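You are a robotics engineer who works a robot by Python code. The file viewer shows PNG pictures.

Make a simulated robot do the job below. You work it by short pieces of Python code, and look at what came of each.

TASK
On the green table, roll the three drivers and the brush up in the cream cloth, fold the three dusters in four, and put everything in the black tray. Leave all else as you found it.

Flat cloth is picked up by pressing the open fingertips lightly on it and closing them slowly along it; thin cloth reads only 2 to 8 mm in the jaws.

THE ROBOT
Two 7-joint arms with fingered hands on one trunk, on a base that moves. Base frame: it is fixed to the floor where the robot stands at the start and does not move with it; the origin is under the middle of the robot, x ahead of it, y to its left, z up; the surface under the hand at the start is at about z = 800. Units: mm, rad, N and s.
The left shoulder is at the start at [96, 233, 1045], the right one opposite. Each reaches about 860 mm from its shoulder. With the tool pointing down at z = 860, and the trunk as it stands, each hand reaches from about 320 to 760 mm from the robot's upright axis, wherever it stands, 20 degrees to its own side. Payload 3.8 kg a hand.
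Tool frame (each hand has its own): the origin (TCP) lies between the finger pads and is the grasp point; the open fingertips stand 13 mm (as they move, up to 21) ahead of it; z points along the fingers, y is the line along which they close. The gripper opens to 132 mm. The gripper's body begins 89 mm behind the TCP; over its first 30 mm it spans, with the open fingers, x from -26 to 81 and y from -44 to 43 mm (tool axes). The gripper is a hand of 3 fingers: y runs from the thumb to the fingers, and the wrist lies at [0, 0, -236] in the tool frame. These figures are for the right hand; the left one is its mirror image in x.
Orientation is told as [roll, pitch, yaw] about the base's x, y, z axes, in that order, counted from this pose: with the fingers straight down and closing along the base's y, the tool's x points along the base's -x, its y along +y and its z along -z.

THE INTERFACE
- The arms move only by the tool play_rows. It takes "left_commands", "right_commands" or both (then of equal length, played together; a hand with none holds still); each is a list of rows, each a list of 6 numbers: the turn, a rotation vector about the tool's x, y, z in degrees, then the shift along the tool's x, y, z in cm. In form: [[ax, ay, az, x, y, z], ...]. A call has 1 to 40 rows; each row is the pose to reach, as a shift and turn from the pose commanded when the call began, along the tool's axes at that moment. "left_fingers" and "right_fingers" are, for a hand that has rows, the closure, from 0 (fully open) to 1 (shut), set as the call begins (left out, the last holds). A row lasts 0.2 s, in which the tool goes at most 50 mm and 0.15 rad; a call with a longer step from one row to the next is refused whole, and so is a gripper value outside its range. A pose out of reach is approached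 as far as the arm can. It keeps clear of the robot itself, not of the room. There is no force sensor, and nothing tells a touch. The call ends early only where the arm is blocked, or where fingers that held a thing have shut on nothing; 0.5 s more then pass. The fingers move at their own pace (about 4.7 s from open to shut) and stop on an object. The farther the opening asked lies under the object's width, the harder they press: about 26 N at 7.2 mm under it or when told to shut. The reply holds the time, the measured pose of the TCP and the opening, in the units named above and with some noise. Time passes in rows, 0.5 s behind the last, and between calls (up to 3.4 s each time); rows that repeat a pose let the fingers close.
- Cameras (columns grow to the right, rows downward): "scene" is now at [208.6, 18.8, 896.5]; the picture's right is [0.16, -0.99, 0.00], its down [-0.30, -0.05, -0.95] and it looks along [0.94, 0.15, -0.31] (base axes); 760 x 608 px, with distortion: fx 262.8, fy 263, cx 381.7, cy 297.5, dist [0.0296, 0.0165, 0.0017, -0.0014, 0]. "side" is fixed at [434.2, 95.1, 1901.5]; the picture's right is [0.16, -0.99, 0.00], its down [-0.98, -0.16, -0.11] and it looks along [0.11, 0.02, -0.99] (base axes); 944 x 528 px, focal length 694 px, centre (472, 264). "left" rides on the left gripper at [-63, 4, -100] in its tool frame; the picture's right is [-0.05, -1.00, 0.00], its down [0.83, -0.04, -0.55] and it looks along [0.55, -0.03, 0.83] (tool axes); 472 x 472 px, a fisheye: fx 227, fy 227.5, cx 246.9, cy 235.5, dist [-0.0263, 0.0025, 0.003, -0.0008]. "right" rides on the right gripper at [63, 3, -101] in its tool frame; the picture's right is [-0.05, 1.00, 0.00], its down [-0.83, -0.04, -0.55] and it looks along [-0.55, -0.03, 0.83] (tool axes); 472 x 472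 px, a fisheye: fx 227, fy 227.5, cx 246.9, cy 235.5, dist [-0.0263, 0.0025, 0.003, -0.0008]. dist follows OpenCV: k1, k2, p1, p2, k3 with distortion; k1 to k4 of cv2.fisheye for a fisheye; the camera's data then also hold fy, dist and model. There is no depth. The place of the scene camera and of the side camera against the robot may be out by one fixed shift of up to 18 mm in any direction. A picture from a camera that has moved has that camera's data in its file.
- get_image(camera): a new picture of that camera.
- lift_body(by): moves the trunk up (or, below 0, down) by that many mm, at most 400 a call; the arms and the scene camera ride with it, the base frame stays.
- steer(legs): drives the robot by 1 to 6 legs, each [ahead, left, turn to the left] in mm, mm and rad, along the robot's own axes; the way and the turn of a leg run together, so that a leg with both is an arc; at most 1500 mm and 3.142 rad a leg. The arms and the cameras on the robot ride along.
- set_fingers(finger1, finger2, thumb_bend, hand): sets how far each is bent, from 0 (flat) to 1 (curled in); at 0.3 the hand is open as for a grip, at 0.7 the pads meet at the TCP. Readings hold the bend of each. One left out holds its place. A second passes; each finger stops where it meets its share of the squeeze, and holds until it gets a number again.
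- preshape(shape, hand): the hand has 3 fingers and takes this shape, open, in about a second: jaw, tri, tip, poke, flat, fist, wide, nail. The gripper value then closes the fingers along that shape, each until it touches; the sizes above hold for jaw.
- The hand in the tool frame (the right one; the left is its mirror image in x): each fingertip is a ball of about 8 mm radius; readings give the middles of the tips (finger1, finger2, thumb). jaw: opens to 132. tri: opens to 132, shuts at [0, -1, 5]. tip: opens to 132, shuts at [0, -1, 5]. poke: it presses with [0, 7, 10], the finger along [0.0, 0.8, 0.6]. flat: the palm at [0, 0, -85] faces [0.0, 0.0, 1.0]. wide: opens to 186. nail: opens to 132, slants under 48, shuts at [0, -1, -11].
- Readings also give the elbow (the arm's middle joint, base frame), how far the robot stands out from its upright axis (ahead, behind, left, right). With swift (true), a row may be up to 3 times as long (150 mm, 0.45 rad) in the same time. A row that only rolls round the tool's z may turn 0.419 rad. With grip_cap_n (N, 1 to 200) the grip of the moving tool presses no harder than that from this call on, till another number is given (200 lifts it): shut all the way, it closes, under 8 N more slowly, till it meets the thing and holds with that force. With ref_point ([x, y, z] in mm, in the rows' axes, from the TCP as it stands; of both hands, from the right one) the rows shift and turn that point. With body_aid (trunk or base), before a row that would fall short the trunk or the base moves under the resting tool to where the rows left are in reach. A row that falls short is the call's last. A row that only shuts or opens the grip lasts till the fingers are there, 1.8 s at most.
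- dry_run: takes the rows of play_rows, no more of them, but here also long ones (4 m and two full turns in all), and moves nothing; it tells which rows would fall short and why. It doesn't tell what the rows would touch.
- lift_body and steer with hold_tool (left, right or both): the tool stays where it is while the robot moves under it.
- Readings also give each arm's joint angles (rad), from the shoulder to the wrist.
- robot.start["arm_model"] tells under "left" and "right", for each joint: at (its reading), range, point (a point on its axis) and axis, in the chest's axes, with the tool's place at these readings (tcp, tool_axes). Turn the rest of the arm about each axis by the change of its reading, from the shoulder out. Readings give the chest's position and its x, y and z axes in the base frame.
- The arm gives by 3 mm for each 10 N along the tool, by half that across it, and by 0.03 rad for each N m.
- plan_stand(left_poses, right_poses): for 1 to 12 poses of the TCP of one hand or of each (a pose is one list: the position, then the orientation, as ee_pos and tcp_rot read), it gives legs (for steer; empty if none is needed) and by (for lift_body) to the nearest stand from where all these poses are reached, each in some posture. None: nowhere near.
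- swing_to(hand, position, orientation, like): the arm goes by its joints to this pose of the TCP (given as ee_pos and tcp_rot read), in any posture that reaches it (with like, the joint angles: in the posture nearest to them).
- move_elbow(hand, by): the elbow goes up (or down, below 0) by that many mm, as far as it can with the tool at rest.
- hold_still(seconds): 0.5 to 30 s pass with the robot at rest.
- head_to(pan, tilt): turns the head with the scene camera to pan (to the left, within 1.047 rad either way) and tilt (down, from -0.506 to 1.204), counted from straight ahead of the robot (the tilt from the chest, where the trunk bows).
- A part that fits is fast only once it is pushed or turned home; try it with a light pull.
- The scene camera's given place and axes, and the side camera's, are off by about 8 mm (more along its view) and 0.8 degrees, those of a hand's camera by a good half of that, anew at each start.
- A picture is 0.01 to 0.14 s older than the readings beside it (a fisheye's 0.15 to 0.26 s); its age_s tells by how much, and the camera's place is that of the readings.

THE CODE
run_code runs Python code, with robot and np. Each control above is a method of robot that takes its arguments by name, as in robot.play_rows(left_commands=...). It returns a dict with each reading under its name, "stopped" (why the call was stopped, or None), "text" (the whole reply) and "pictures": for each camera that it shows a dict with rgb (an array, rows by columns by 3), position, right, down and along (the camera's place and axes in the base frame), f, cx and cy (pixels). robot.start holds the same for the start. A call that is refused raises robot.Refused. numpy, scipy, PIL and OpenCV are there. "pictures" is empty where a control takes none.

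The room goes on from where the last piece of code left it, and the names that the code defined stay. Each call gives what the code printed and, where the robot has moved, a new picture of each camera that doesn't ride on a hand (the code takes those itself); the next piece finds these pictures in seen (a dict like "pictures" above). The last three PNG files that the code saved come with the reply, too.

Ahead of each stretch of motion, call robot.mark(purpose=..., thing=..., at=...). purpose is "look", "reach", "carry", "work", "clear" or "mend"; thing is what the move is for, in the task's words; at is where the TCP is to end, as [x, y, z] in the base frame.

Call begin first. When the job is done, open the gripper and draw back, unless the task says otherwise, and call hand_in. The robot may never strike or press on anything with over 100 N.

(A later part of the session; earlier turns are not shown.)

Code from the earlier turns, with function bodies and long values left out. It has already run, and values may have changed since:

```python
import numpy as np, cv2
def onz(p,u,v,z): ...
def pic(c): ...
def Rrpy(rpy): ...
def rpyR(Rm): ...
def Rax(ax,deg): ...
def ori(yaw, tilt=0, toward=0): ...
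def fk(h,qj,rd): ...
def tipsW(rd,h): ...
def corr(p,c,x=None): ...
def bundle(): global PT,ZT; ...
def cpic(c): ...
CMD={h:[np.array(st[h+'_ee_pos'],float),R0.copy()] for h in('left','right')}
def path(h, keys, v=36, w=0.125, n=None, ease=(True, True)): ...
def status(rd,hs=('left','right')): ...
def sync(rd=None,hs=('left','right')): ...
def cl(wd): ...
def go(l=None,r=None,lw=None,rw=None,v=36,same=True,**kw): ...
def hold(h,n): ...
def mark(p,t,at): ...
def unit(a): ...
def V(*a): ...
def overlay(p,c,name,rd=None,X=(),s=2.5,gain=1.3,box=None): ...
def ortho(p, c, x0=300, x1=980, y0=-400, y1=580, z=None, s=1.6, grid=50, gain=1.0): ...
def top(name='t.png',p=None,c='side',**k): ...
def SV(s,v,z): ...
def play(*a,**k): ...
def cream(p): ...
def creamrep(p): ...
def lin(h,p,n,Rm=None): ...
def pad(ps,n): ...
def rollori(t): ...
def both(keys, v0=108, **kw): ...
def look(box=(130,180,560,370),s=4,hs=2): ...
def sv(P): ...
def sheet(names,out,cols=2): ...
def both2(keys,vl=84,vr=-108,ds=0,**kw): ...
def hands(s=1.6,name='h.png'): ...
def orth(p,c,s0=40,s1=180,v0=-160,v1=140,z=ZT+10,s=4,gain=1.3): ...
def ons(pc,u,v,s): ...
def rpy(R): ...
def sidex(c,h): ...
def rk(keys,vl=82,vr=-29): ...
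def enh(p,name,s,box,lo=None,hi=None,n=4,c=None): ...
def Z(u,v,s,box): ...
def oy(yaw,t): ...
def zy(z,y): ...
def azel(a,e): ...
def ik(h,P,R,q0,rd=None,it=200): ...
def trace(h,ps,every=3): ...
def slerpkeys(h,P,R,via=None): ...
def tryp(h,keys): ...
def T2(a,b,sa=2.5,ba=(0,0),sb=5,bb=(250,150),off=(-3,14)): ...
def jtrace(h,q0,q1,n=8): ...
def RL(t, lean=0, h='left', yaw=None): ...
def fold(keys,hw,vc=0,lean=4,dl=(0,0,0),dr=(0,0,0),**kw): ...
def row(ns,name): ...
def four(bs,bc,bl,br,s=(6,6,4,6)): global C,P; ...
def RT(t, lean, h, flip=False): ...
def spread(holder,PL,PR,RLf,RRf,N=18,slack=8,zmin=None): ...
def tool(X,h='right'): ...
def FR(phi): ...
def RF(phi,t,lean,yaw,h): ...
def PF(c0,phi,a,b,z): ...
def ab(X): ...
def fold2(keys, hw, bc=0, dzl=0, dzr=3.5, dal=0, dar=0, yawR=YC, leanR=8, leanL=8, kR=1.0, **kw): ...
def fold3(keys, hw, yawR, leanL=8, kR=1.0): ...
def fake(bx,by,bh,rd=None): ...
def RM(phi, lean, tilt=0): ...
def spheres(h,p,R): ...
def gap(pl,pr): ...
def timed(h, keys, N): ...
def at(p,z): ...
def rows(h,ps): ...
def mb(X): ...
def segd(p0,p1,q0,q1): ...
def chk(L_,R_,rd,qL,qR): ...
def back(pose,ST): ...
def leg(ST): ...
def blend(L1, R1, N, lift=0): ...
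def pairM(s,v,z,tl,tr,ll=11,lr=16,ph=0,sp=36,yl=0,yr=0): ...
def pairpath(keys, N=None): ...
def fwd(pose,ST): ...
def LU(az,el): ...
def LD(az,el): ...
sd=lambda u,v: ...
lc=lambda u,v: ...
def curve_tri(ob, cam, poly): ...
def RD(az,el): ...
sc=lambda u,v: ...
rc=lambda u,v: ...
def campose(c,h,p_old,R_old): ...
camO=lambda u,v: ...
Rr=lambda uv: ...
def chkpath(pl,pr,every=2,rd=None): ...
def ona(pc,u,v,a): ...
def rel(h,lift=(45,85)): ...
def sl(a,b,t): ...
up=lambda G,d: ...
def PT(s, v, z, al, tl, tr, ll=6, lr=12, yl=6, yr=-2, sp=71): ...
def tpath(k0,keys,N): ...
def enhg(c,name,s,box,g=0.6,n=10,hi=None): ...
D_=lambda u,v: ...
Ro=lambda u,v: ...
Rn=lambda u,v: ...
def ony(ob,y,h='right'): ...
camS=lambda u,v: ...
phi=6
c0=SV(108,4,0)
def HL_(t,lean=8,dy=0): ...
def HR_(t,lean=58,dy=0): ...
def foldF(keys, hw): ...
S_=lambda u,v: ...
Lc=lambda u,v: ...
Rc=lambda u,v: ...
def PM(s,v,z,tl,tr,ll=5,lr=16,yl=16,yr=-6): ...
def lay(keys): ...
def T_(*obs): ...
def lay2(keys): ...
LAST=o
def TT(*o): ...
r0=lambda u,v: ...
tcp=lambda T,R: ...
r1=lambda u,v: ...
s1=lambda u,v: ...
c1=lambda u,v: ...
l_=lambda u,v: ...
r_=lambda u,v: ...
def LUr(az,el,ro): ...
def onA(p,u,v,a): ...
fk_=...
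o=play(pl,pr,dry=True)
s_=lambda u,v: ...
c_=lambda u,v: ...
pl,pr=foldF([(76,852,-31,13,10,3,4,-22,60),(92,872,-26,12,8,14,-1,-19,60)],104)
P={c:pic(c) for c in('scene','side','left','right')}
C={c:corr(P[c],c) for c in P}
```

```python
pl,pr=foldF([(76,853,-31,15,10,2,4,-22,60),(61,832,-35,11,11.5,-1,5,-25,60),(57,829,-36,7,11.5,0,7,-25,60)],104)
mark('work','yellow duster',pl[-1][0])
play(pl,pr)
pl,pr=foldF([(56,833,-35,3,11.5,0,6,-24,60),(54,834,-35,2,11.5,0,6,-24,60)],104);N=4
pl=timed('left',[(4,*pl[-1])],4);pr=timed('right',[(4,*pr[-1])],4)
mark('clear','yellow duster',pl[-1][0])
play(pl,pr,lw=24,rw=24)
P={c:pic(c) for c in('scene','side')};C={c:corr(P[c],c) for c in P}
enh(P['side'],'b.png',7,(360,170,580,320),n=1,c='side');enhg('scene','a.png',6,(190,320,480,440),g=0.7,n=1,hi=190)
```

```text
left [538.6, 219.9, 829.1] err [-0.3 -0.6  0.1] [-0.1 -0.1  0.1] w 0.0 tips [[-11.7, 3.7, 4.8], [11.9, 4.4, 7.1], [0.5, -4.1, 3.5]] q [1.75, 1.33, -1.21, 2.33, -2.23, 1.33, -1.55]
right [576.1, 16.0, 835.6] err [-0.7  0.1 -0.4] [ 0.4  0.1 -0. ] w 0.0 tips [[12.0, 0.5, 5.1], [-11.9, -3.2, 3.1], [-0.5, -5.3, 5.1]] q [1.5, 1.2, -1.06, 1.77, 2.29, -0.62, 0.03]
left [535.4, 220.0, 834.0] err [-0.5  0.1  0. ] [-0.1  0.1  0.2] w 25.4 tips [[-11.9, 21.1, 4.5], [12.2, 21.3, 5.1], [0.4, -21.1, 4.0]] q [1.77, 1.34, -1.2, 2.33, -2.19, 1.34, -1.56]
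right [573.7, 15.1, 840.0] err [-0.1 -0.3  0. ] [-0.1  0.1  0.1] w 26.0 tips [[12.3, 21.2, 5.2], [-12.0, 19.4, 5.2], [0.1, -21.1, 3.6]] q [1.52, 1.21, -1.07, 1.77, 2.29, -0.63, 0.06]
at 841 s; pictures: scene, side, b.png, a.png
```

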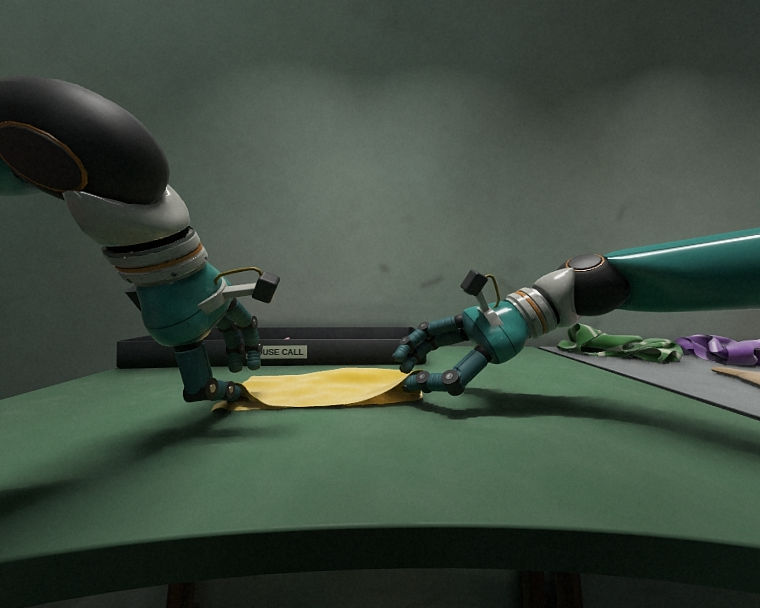

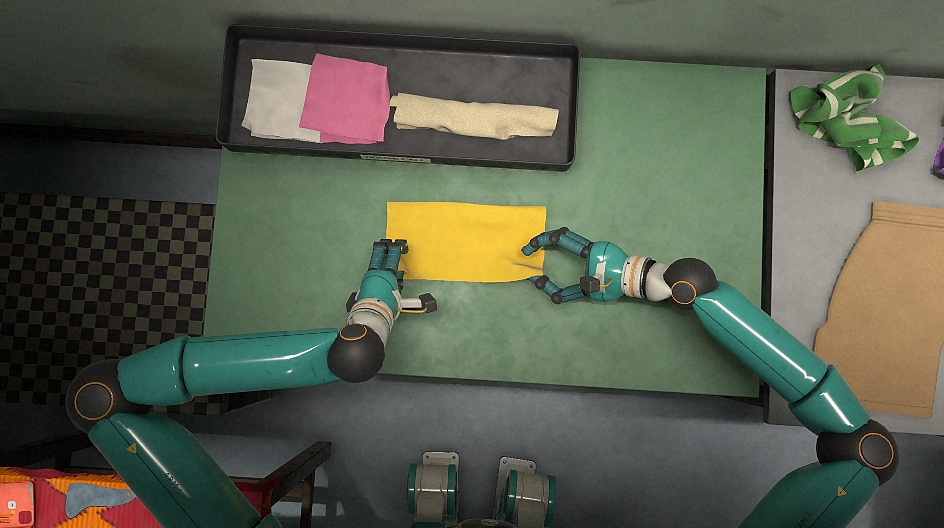

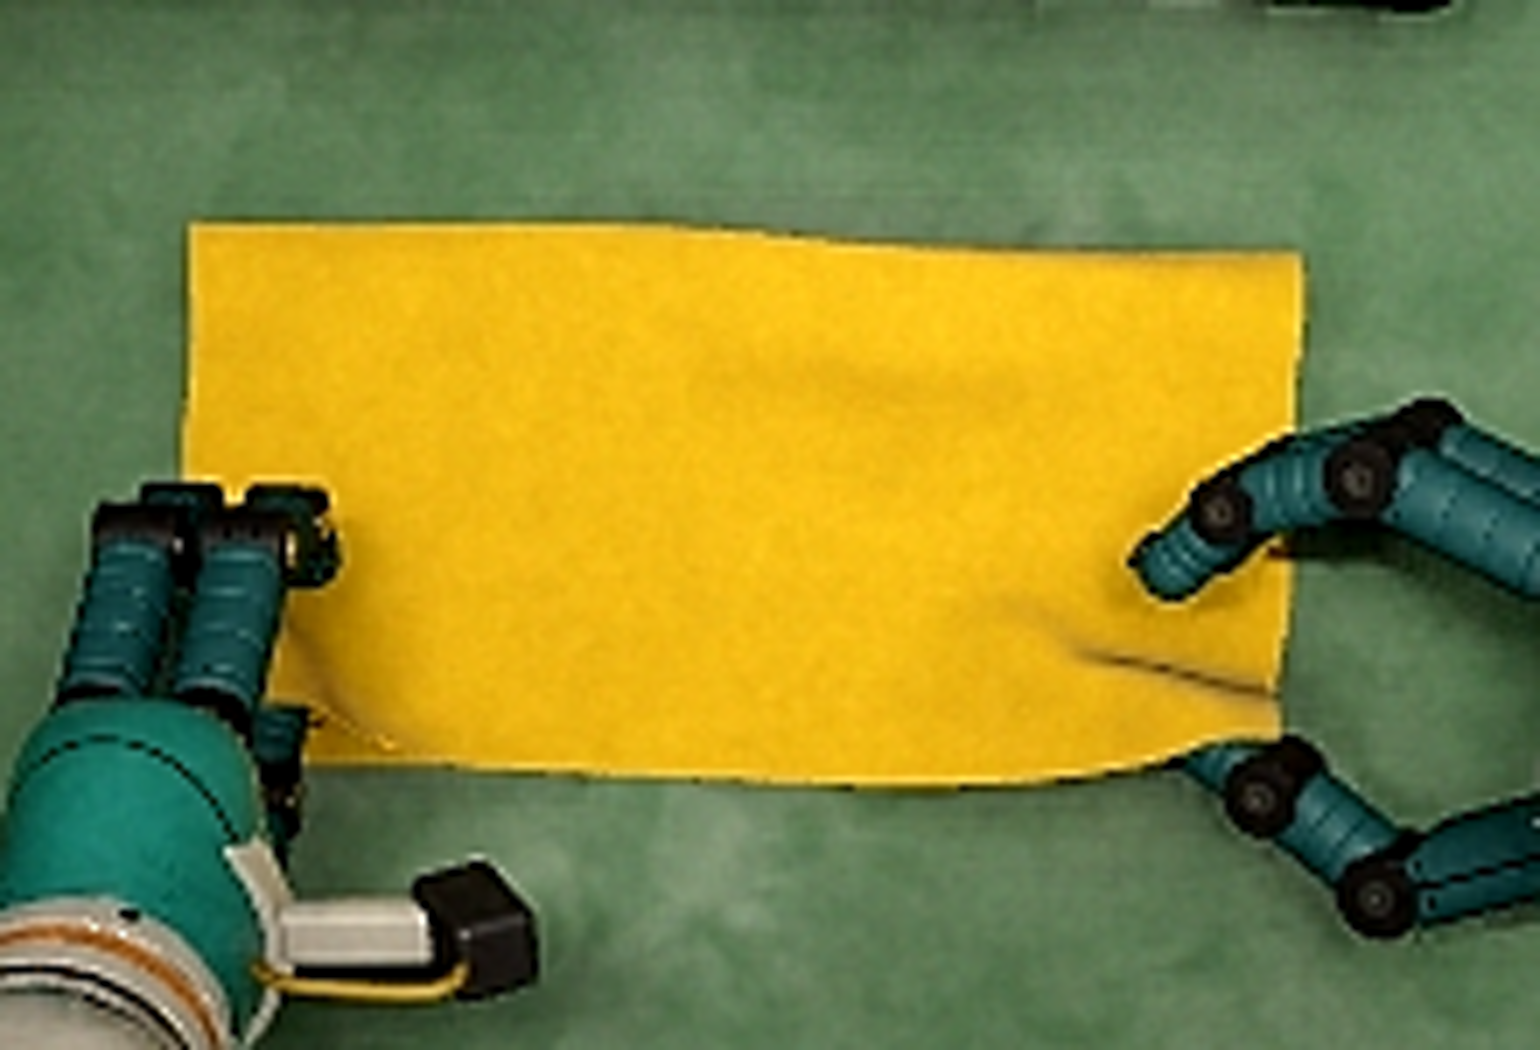

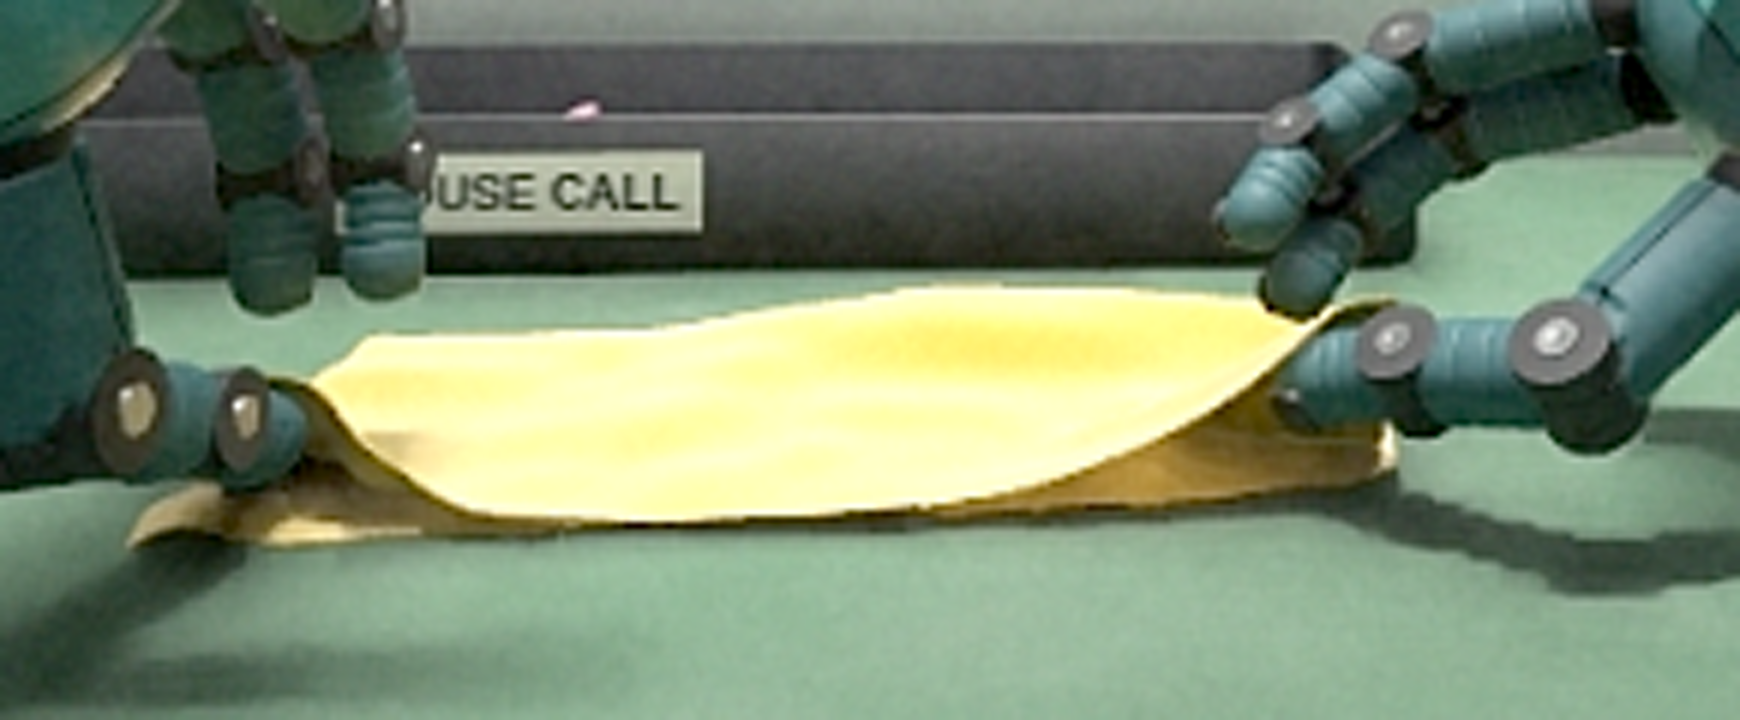

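```python
GL=(PF(c0,phi,129,10,815.2),RM(phi,-7,3));GR=(PF(c0,phi,59,11,818.5),RM(phi,7,3))
RL0,RR0=CMD['left'][1],CMD['right'][1];N=22
pl=timed('left',[(3,PF(c0,phi,26,126,836),RL0),(6,PF(c0,phi,22,138,872),sl(RL0,GL[1],0.1)),(12,PF(c0,phi,85,120,905),sl(RL0,GL[1],0.55)),(17,PF(c0,phi,130,62,895),sl(RL0,GL[1],0.95)),(N,*up(GL,48))],N)
pr=timed('right',[(3,PF(c0,phi,28,-112,843),RR0),(6,PF(c0,phi,20,-128,876),sl(RR0,GR[1],0.1)),(12,PF(c0,phi,35,-105,905),sl(RR0,GR[1],0.55)),(17,PF(c0,phi,52,-45,897),sl(RR0,GR[1],0.95)),(N,*up(GR,48))],N)
chkpath(pl,pr,2);o=play(pl,pr,dry=True)
```

```text
TOO FAST left 17 0.174
TOO FAST right 16 0.167
1 d 229 Lq4 2.42 q6 1.36 e 0.000 | Rq4 1.85 e 0.000 | arms 392 hands 172 q7 [-1.5  0.1] Rq6 -0.62
3 d 249 Lq4 2.45 q6 1.38 e 0.000 | Rq4 1.88 e 0.000 | arms 407 hands 186 q7 [-1.5  0. ] Rq6 -0.65
5 d 266 Lq4 2.41 q6 1.47 e 0.000 | Rq4 1.87 e 0.000 | arms 407 hands 189 q7 [-1.4  0. ] Rq6 -0.78
7 d 260 Lq4 2.29 q6 1.59 e 0.000 | Rq4 1.82 e 0.000 | arms 376 hands 170 q7 [-1.3  0. ] Rq6 -0.94
9 d 246 Lq4 2.06 q6 1.70 e 0.000 | Rq4 1.74 e 0.000 | arms 328 hands 142 q7 [-1.1 -0.1] Rq6 -1.13
11 d 230 Lq4 1.81 q6 1.78 e 0.000 | Rq4 1.68 e 0.000 | arms 284 hands 128 q7 [-1.  -0.1] Rq6 -1.29
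13 d 198 Lq4 1.52 q6 1.84 e 0.000 | Rq4 1.63 e 0.000 | arms 228 hands 78 q7 [-0.9 -0.2] Rq6 -1.42
15 d 153 Lq4 1.21 q6 1.87 e 0.000 | Rq4 1.57 e 0.000 | arms 178 hands 40 q7 [-0.7 -0.3] Rq6 -1.50
17 d 115 Lq4 1.08 q6 1.87 e 0.000 | Rq4 1.52 e 0.000 | arms 149 hands 46 q7 [-0.7 -0.3] Rq6 -1.52
19 d 85 Lq4 1.01 q6 1.85 e 0.000 | Rq4 1.47 e 0.000 | arms 120 hands 33 q7 [-0.7 -0.3] Rq6 -1.51
21 d 70 Lq4 0.97 q6 1.83 e 0.000 | Rq4 1.42 e 0.000 | arms 89 hands 10 q7 [-0.6 -0.3] Rq6 -1.49
every row is in reach
left fingertips at the last pose, as now bent (base frame): [[636.0, 153.0, 858.0], [613.0, 148.0, 861.0], [632.0, 109.0, 858.0]]
right fingertips at the last pose, as now bent (base frame): [[545.0, 137.0, 861.0], [568.0, 140.0, 864.0], [564.0, 98.0, 862.0]]
at 841 s; pictures: scene, side
```

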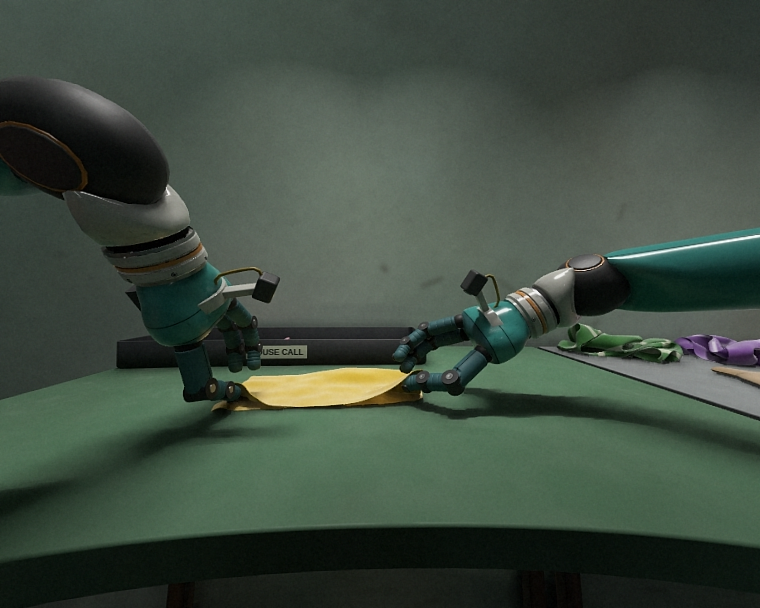

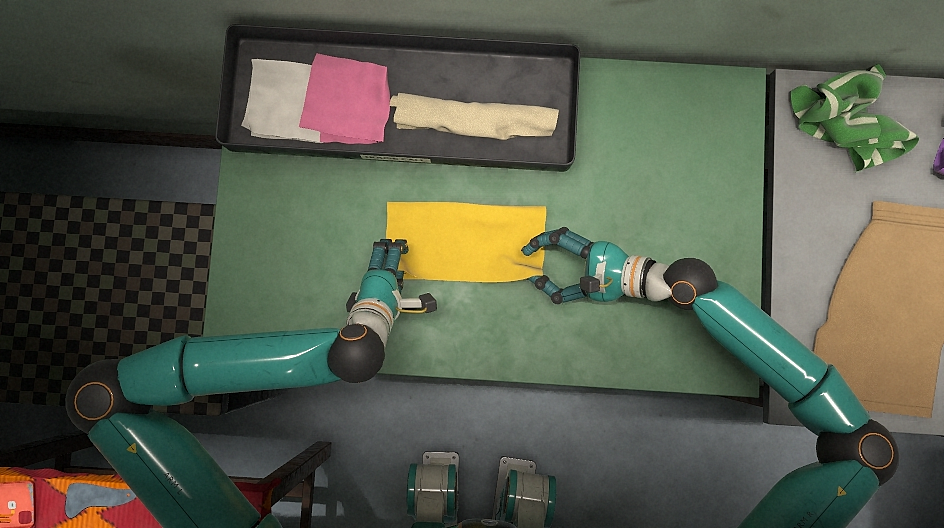

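```python
pl=timed('left',[(3,PF(c0,phi,26,126,836),RL0),(6,PF(c0,phi,20,140,872),sl(RL0,GL[1],0.08)),(8,PF(c0,phi,35,145,892),sl(RL0,GL[1],0.19))],8)
pr=timed('right',[(3,PF(c0,phi,28,-112,843),RR0),(6,PF(c0,phi,18,-130,876),sl(RR0,GR[1],0.08)),(8,PF(c0,phi,18,-135,893),sl(RR0,GR[1],0.19))],8)
mark('clear','yellow duster',pl[-1][0])
play(pl,pr)
P={c:pic(c) for c in('scene','side')};C={c:corr(P[c],c) for c in P}
enh(P['side'],'b.png',7,(360,170,580,320),n=3,c='side');enhg('scene','a.png',6,(190,320,480,440),g=0.9,n=3,hi=220)
```

```text
left [511.3, 244.6, 892.8] err [-0.6 -0.8  0.8] [ 0.1  0.  -0.2] w 25.2 tips [[-12.3, 20.1, 4.8], [12.2, 21.3, 5.1], [0.4, -21.1, 4.0]] q [1.92, 1.38, -1.11, 2.31, -1.87, 1.55, -1.36]
right [545.8, -33.6, 893.2] err [-0.4 -0.6  0.2] [-0.   0.2 -0. ] w 25.8 tips [[12.3, 21.2, 5.2], [-12.0, 19.4, 5.2], [0.1, -21.1, 3.6]] q [1.67, 1.36, -1.05, 1.84, 2.27, -0.92, 0.0]
at 843 s; pictures: scene, side, b.png, a.png
```

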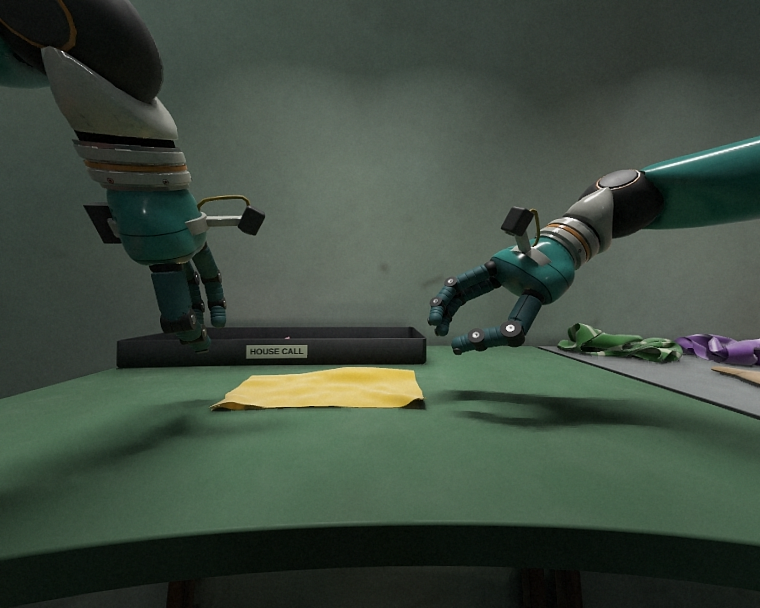

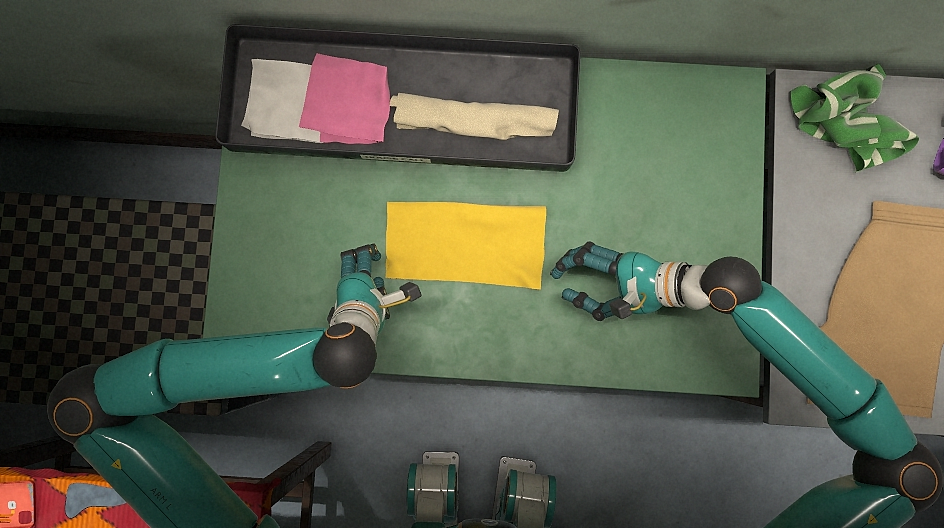

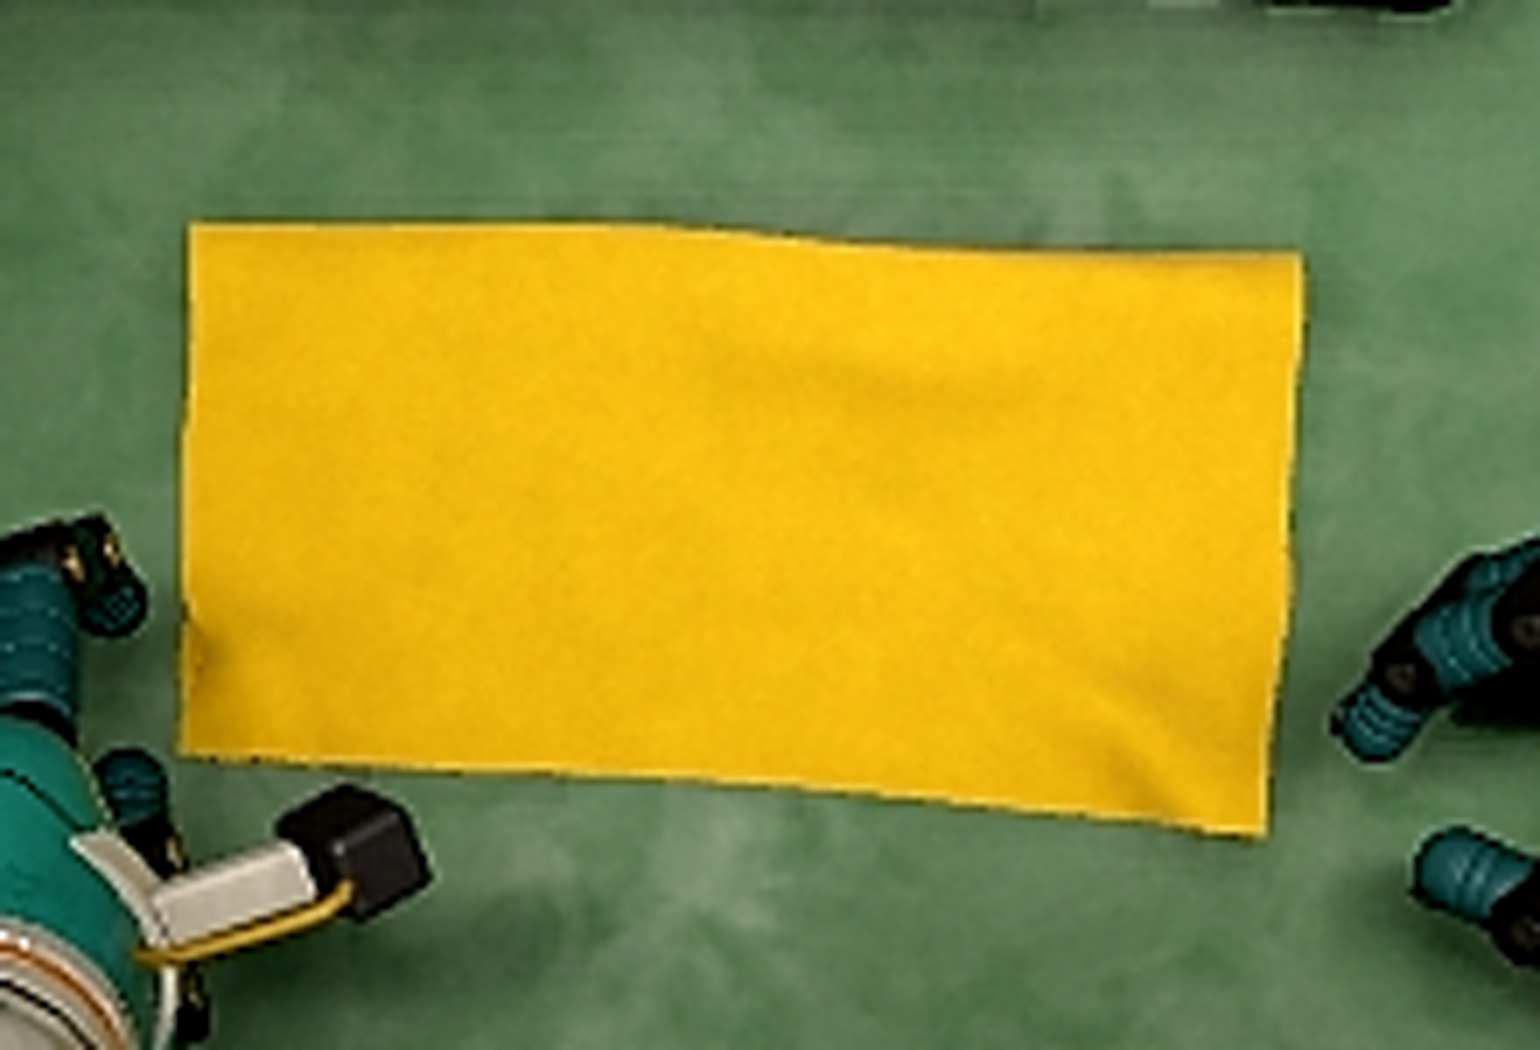

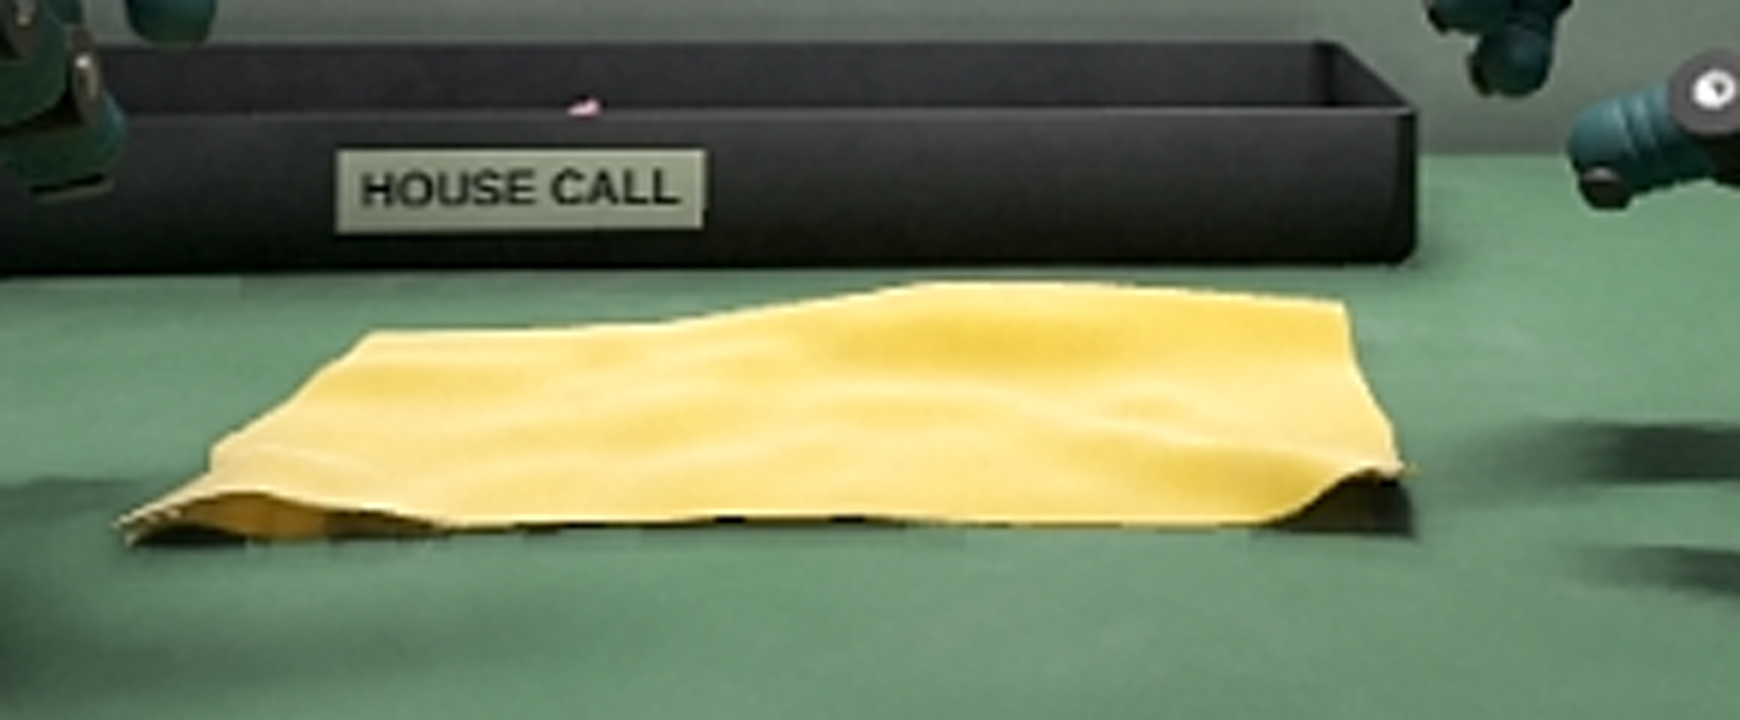

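```python
s_=lambda u,v:(C['side'],360+u/7-.5,170+v/7-.5)
Q={n:ab(onz(*s_(*p),z)) for n,p,z in[('CL',(190,224),812),('CR',(1303,255),818),('NL',(178,752),808),('NR',(1268,837),816),('Cm',(740,232),818),('Nm',(720,782),807),('Lm',(182,480),808),('Rm',(1290,560),809)]}
print(Q);print((Q['CL']+Q['CR'])/2,(Q['Lm']+Q['Rm'])/2,(Q['NL']+Q['NR'])/2)
ph2=phi-3
GL=(PF(c0,phi,128.5,10.5,815.2),RM(ph2,-7,3));GR=(PF(c0,phi,58.6,13,818.5),RM(ph2,7,3));N=16
RL1,RR1=CMD['left'][1],CMD['right'][1]
pl=timed('left',[(6,PF(c0,phi,92,122,908),sl(RL1,GL[1],0.48)),(11.5,PF(c0,phi,130,62,895),sl(RL1,GL[1],0.94)),(N,*up(GL,40))],N)
pr=timed('right',[(6,PF(c0,phi,36,-105,906),sl(RR1,GR[1],0.48)),(11.5,PF(c0,phi,52,-45,897),sl(RR1,GR[1],0.94)),(N,*up(GR,40))],N)
chkpath(pl,pr,2);o=play(pl,pr,dry=True)
```

```text
{'CL': array([154.1, 135. , 812. ]), 'CR': array([ 139.9, -116.7,  818. ]), 'NL': array([ 34.1, 139.5, 808. ]), 'NR': array([   8.6, -104.5,  816. ]), 'Cm': array([148.1,  10.2, 818. ]), 'Nm': array([ 24.6,  17.6, 807. ]), 'Lm': array([ 96. , 137.9, 808. ]), 'Rm': array([  71.7, -112.4,  809. ])}
[147.    9.1 815. ] [ 83.8  12.8 808.5] [ 21.4  17.5 812. ]
1 d 270 Lq4 2.14 q6 1.64 e 0.000 | Rq4 1.78 e 0.000 | arms 362 hands 170 q7 [-1.2 -0. ] Rq6 -1.06
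3 d 254 Lq4 1.96 q6 1.72 e 0.000 | Rq4 1.72 e 0.000 | arms 322 hands 147 q7 [-1.1 -0.1] Rq6 -1.19
5 d 234 Lq4 1.76 q6 1.78 e 0.000 | Rq4 1.68 e 0.000 | arms 283 hands 132 q7 [-1.  -0.1] Rq6 -1.30
7 d 203 Lq4 1.51 q6 1.83 e 0.000 | Rq4 1.63 e 0.000 | arms 233 hands 82 q7 [-0.9 -0.2] Rq6 -1.40
9 d 162 Lq4 1.25 q6 1.86 e 0.000 | Rq4 1.59 e 0.000 | arms 185 hands 41 q7 [-0.8 -0.3] Rq6 -1.48
11 d 123 Lq4 1.10 q6 1.87 e 0.000 | Rq4 1.54 e 0.000 | arms 155 hands 38 q7 [-0.7 -0.3] Rq6 -1.51
13 d 89 Lq4 1.03 q6 1.85 e 0.000 | Rq4 1.48 e 0.000 | arms 123 hands 35 q7 [-0.7 -0.3] Rq6 -1.50
15 d 70 Lq4 0.98 q6 1.81 e 0.000 | Rq4 1.42 e 0.000 | arms 87 hands 10 q7 [-0.7 -0.3] Rq6 -1.47
every row is in reach
left fingertips at the last pose, as now bent (base frame): [[637.0, 152.0, 850.0], [613.0, 149.0, 853.0], [630.0, 109.0, 850.0]]
right fingertips at the last pose, as now bent (base frame): [[545.0, 139.0, 853.0], [569.0, 141.0, 856.0], [562.0, 99.0, 854.0]]
at 843 s; pictures: scene, side
```

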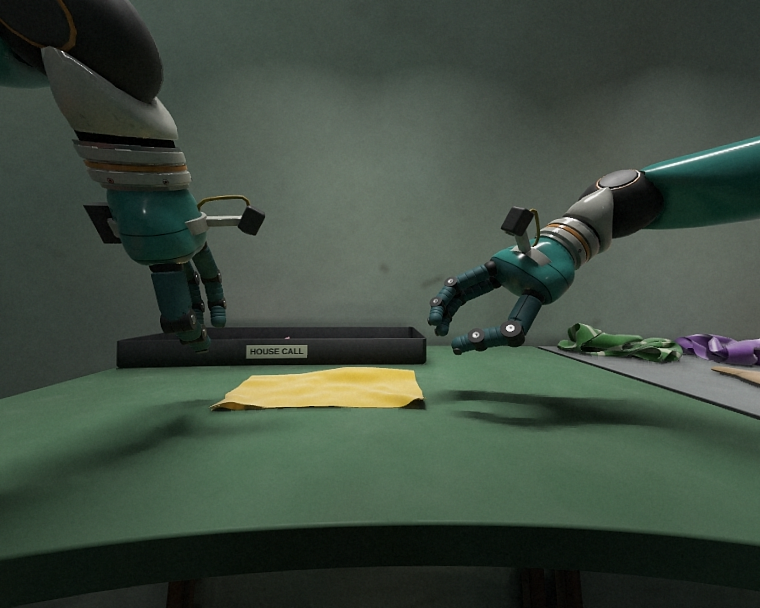

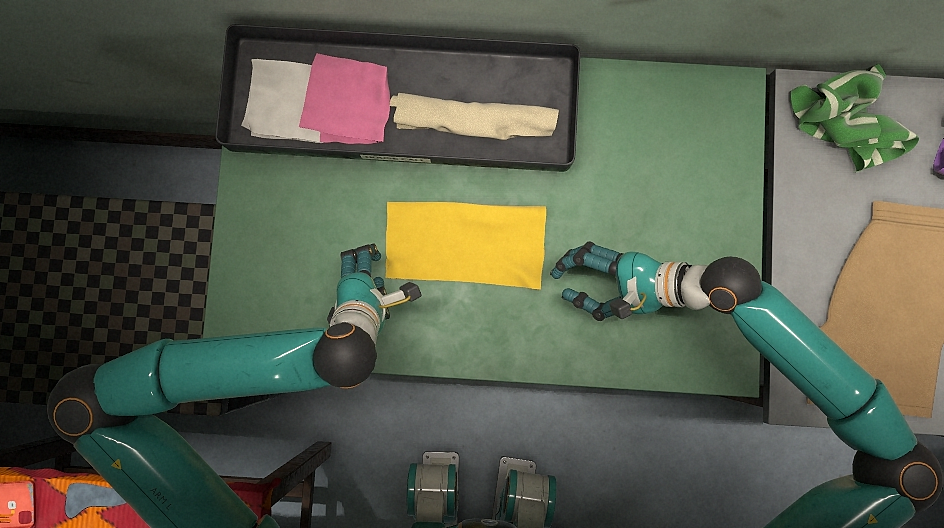

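```python
mark('reach','yellow duster',GL[0])
play(pl,pr,lw=36,rw=36)
P={c:pic(c) for c in('scene','side','left','right')};C={c:corr(P[c],c) for c in P}
pts=[PF(c0,phi,*Q[k]) for k in('CL','CR','NL','NR')]
overlay(P['left'],'left','l.png',LAST,pts,s=2,gain=1.2);overlay(P['right'],'right','r.png',LAST,pts,s=2,gain=1.2);sheet(['l.png','r.png'],'a.png')
overlay(P['scene'],'scene','b.png',LAST,pts,s=5,gain=1.5,box=(190,280,460,430))
```

```text
left [627.6, 129.4, 854.8] err [-0.7 -0.8 -0.4] [ 0.   0.2 -0.2] w 36.2 tips [[-11.8, 25.6, 4.1], [11.3, 25.6, 5.3], [-0.2, -27.5, 4.0]] q [2.1, 0.62, -1.26, 0.98, -1.49, 1.78, -0.69]
right [558.6, 119.4, 858.3] err [-0.5 -0.6 -0.2] [ 0.   0.2 -0.1] w 36.8 tips [[12.3, 25.9, 5.5], [-12.2, 26.0, 5.4], [-0.1, -26.6, 4.6]] q [2.21, 0.57, -1.38, 1.42, 1.63, -1.48, -0.28]
at 847 s; pictures: scene, side, a.png, b.png
```

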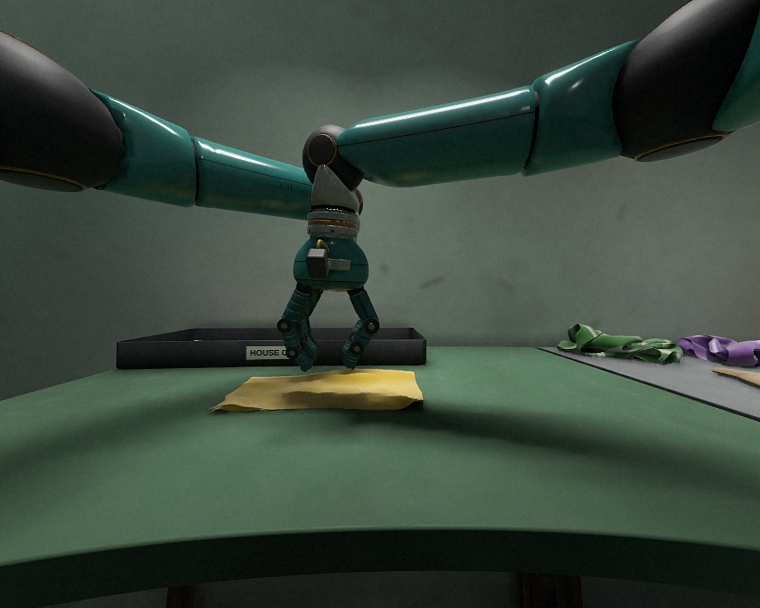

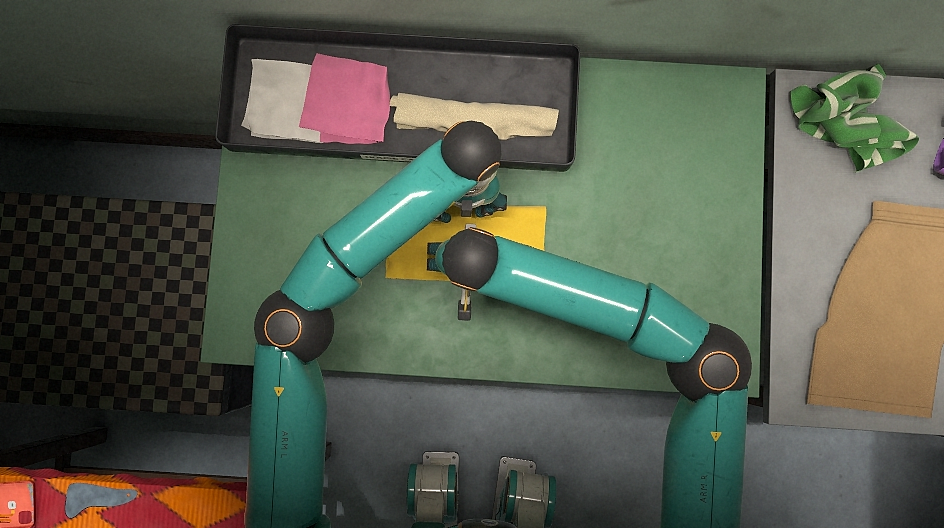

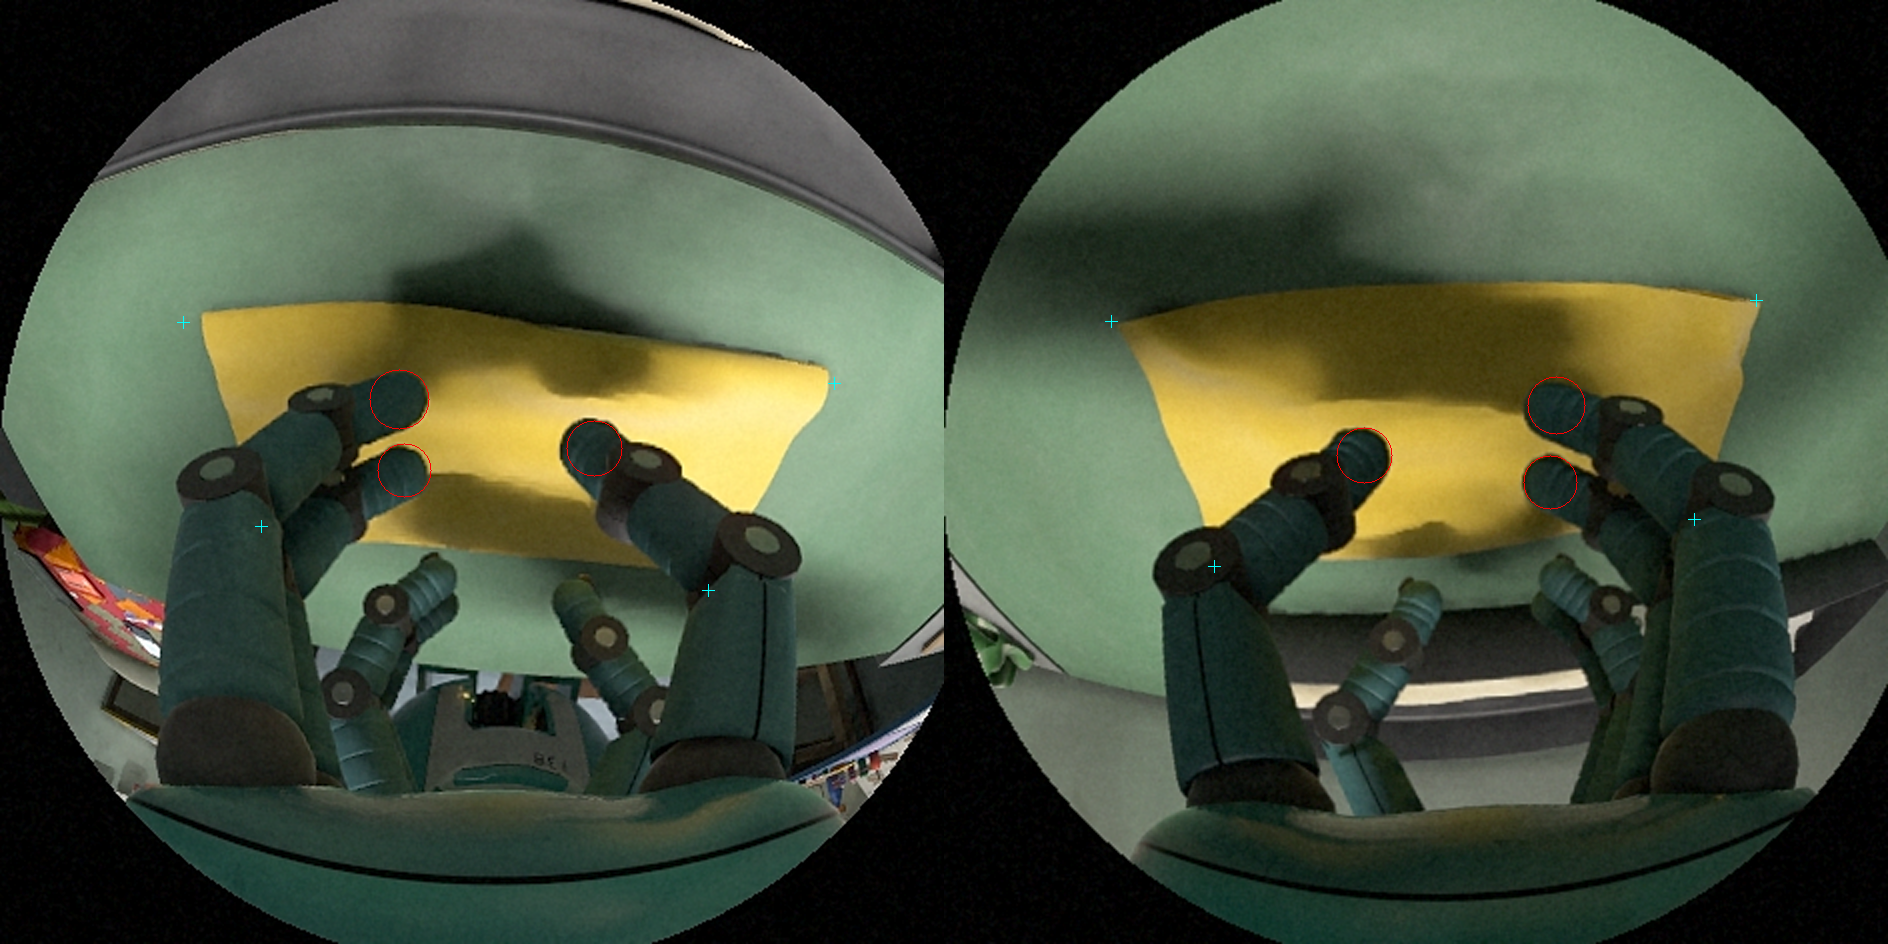

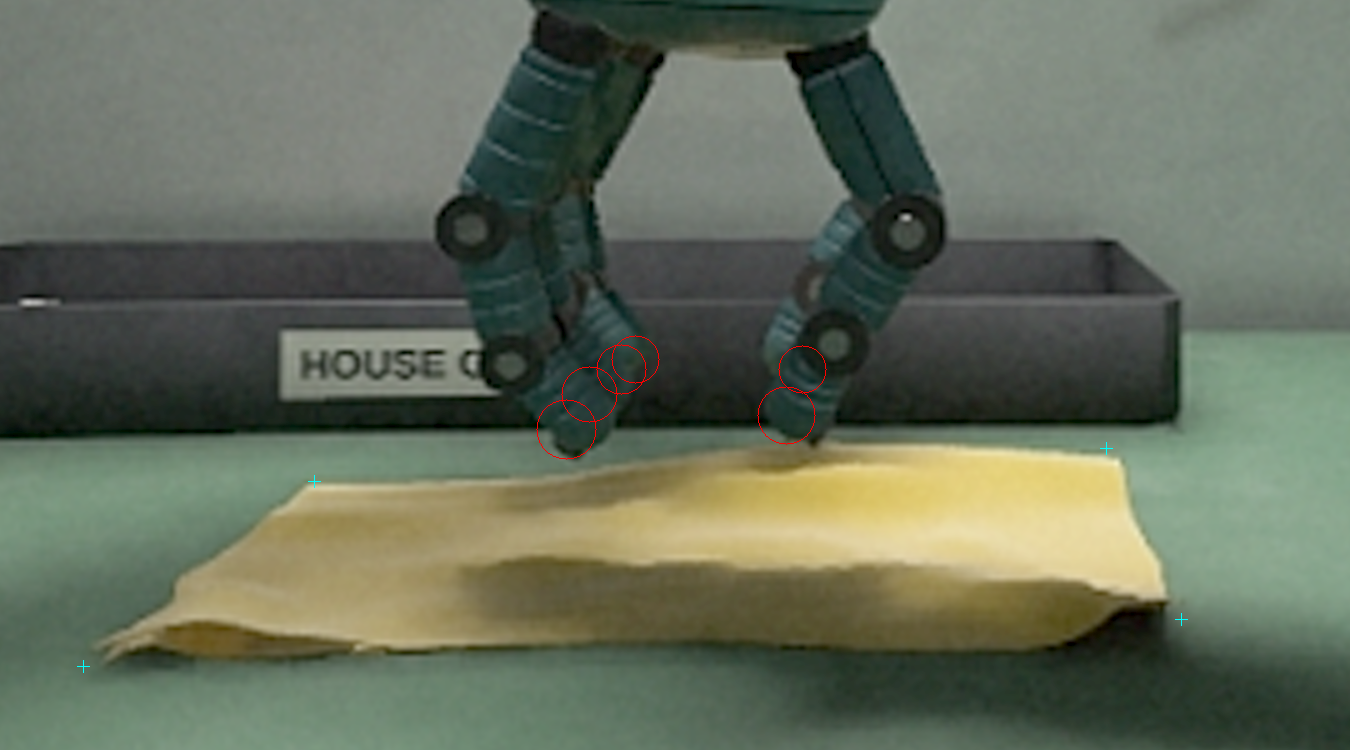

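```python
a1=ab(onz(C['left'],203/2-.5,315/2-.5,809));a2=ab(onz(C['left'],829/2-.5,372/2-.5,814));print(a1,a2,(a1+a2)/2)
b1=ab(onz(C['right'],(1118-944)/2-.5,323/2-.5,818));b2=ab(onz(C['right'],(1760-944)/2-.5,303/2-.5,811));print(b1,b2,(b1+b2)/2)
print(ab(onz(C['left'],500/2,317/2,812)),ab(onz(C['right'],(1450-944)/2,283/2,809)))
```

```text
[154.7 126.3 809. ] [ 142.5 -115.2  814. ] [148.6   5.5 811.5]
[  9.6 -99.8 818. ] [ 34.2 139.3 811. ] [ 21.9  19.8 814.5]
[147.9  10.7 812. ] [ 25.4  16.6 809. ]
at 847 s; pictures: none, as the robot has not moved
```

```python
GL=(PF(c0,phi,128,7.5,815.2),GL[1]);GR=(PF(c0,phi,58.4,16,818.5),GR[1])
pl,pr=pairpath([(2,up(GL,12),up(GR,12)),(4,GL,GR)])
play(pl,pr)
mark('work','yellow duster',GL[0])
play([GL]*7,[GR]*7,lw=0,rw=0,grip_cap_n=20)
P={c:pic(c) for c in('scene','left','right')};C={c:corr(P[c],c) for c in P}
enhg('left','l.png',4,(130,120,370,330),g=0.7,n=1,hi=200);enhg('right','r.png',4,(130,120,370,330),g=0.7,n=1,hi=200);sheet(['l.png','r.png'],'a.png');enhg('scene','b.png',8,(230,340,430,430),g=0.7,n=2,hi=170)
```

```text
left [628.0, 126.1, 818.1] err [-0.4 -1.1  2.9] [-0.1 -0.  -0.2] w 36.2 tips [[-11.8, 25.6, 4.1], [11.3, 25.6, 5.3], [0.3, -25.5, 3.6]] q [2.04, 0.6, -1.28, 0.99, -1.52, 1.71, -0.68]
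right [557.9, 122.3, 821.1] err [-0.5 -0.6  2.6] [ 0.   0.  -0.2] w 37.2 tips [[12.3, 25.0, 4.1], [-12.2, 26.0, 5.4], [-0.1, -26.6, 4.6]] q [2.15, 0.55, -1.4, 1.43, 1.57, -1.43, -0.26]
left [627.1, 125.8, 818.8] err [-1.3 -1.4  3.6] [-0.1  0.1 -0.4] w 0.0 tips [[-11.6, 3.4, 5.3], [11.8, 2.7, 5.8], [0.3, -10.7, 5.4]] q [2.05, 0.6, -1.27, 0.99, -1.51, 1.72, -0.68]
right [558.9, 122.6, 821.3] err [ 0.5 -0.3  2.8] [ 0.2 -0.1 -0.1] w 0.0 tips [[11.4, 3.8, 4.6], [-11.6, 3.5, 5.7], [0.0, -10.3, 4.3]] q [2.15, 0.55, -1.4, 1.43, 1.57, -1.43, -0.27]
at 852 s; pictures: scene, side, a.png, b.png
```

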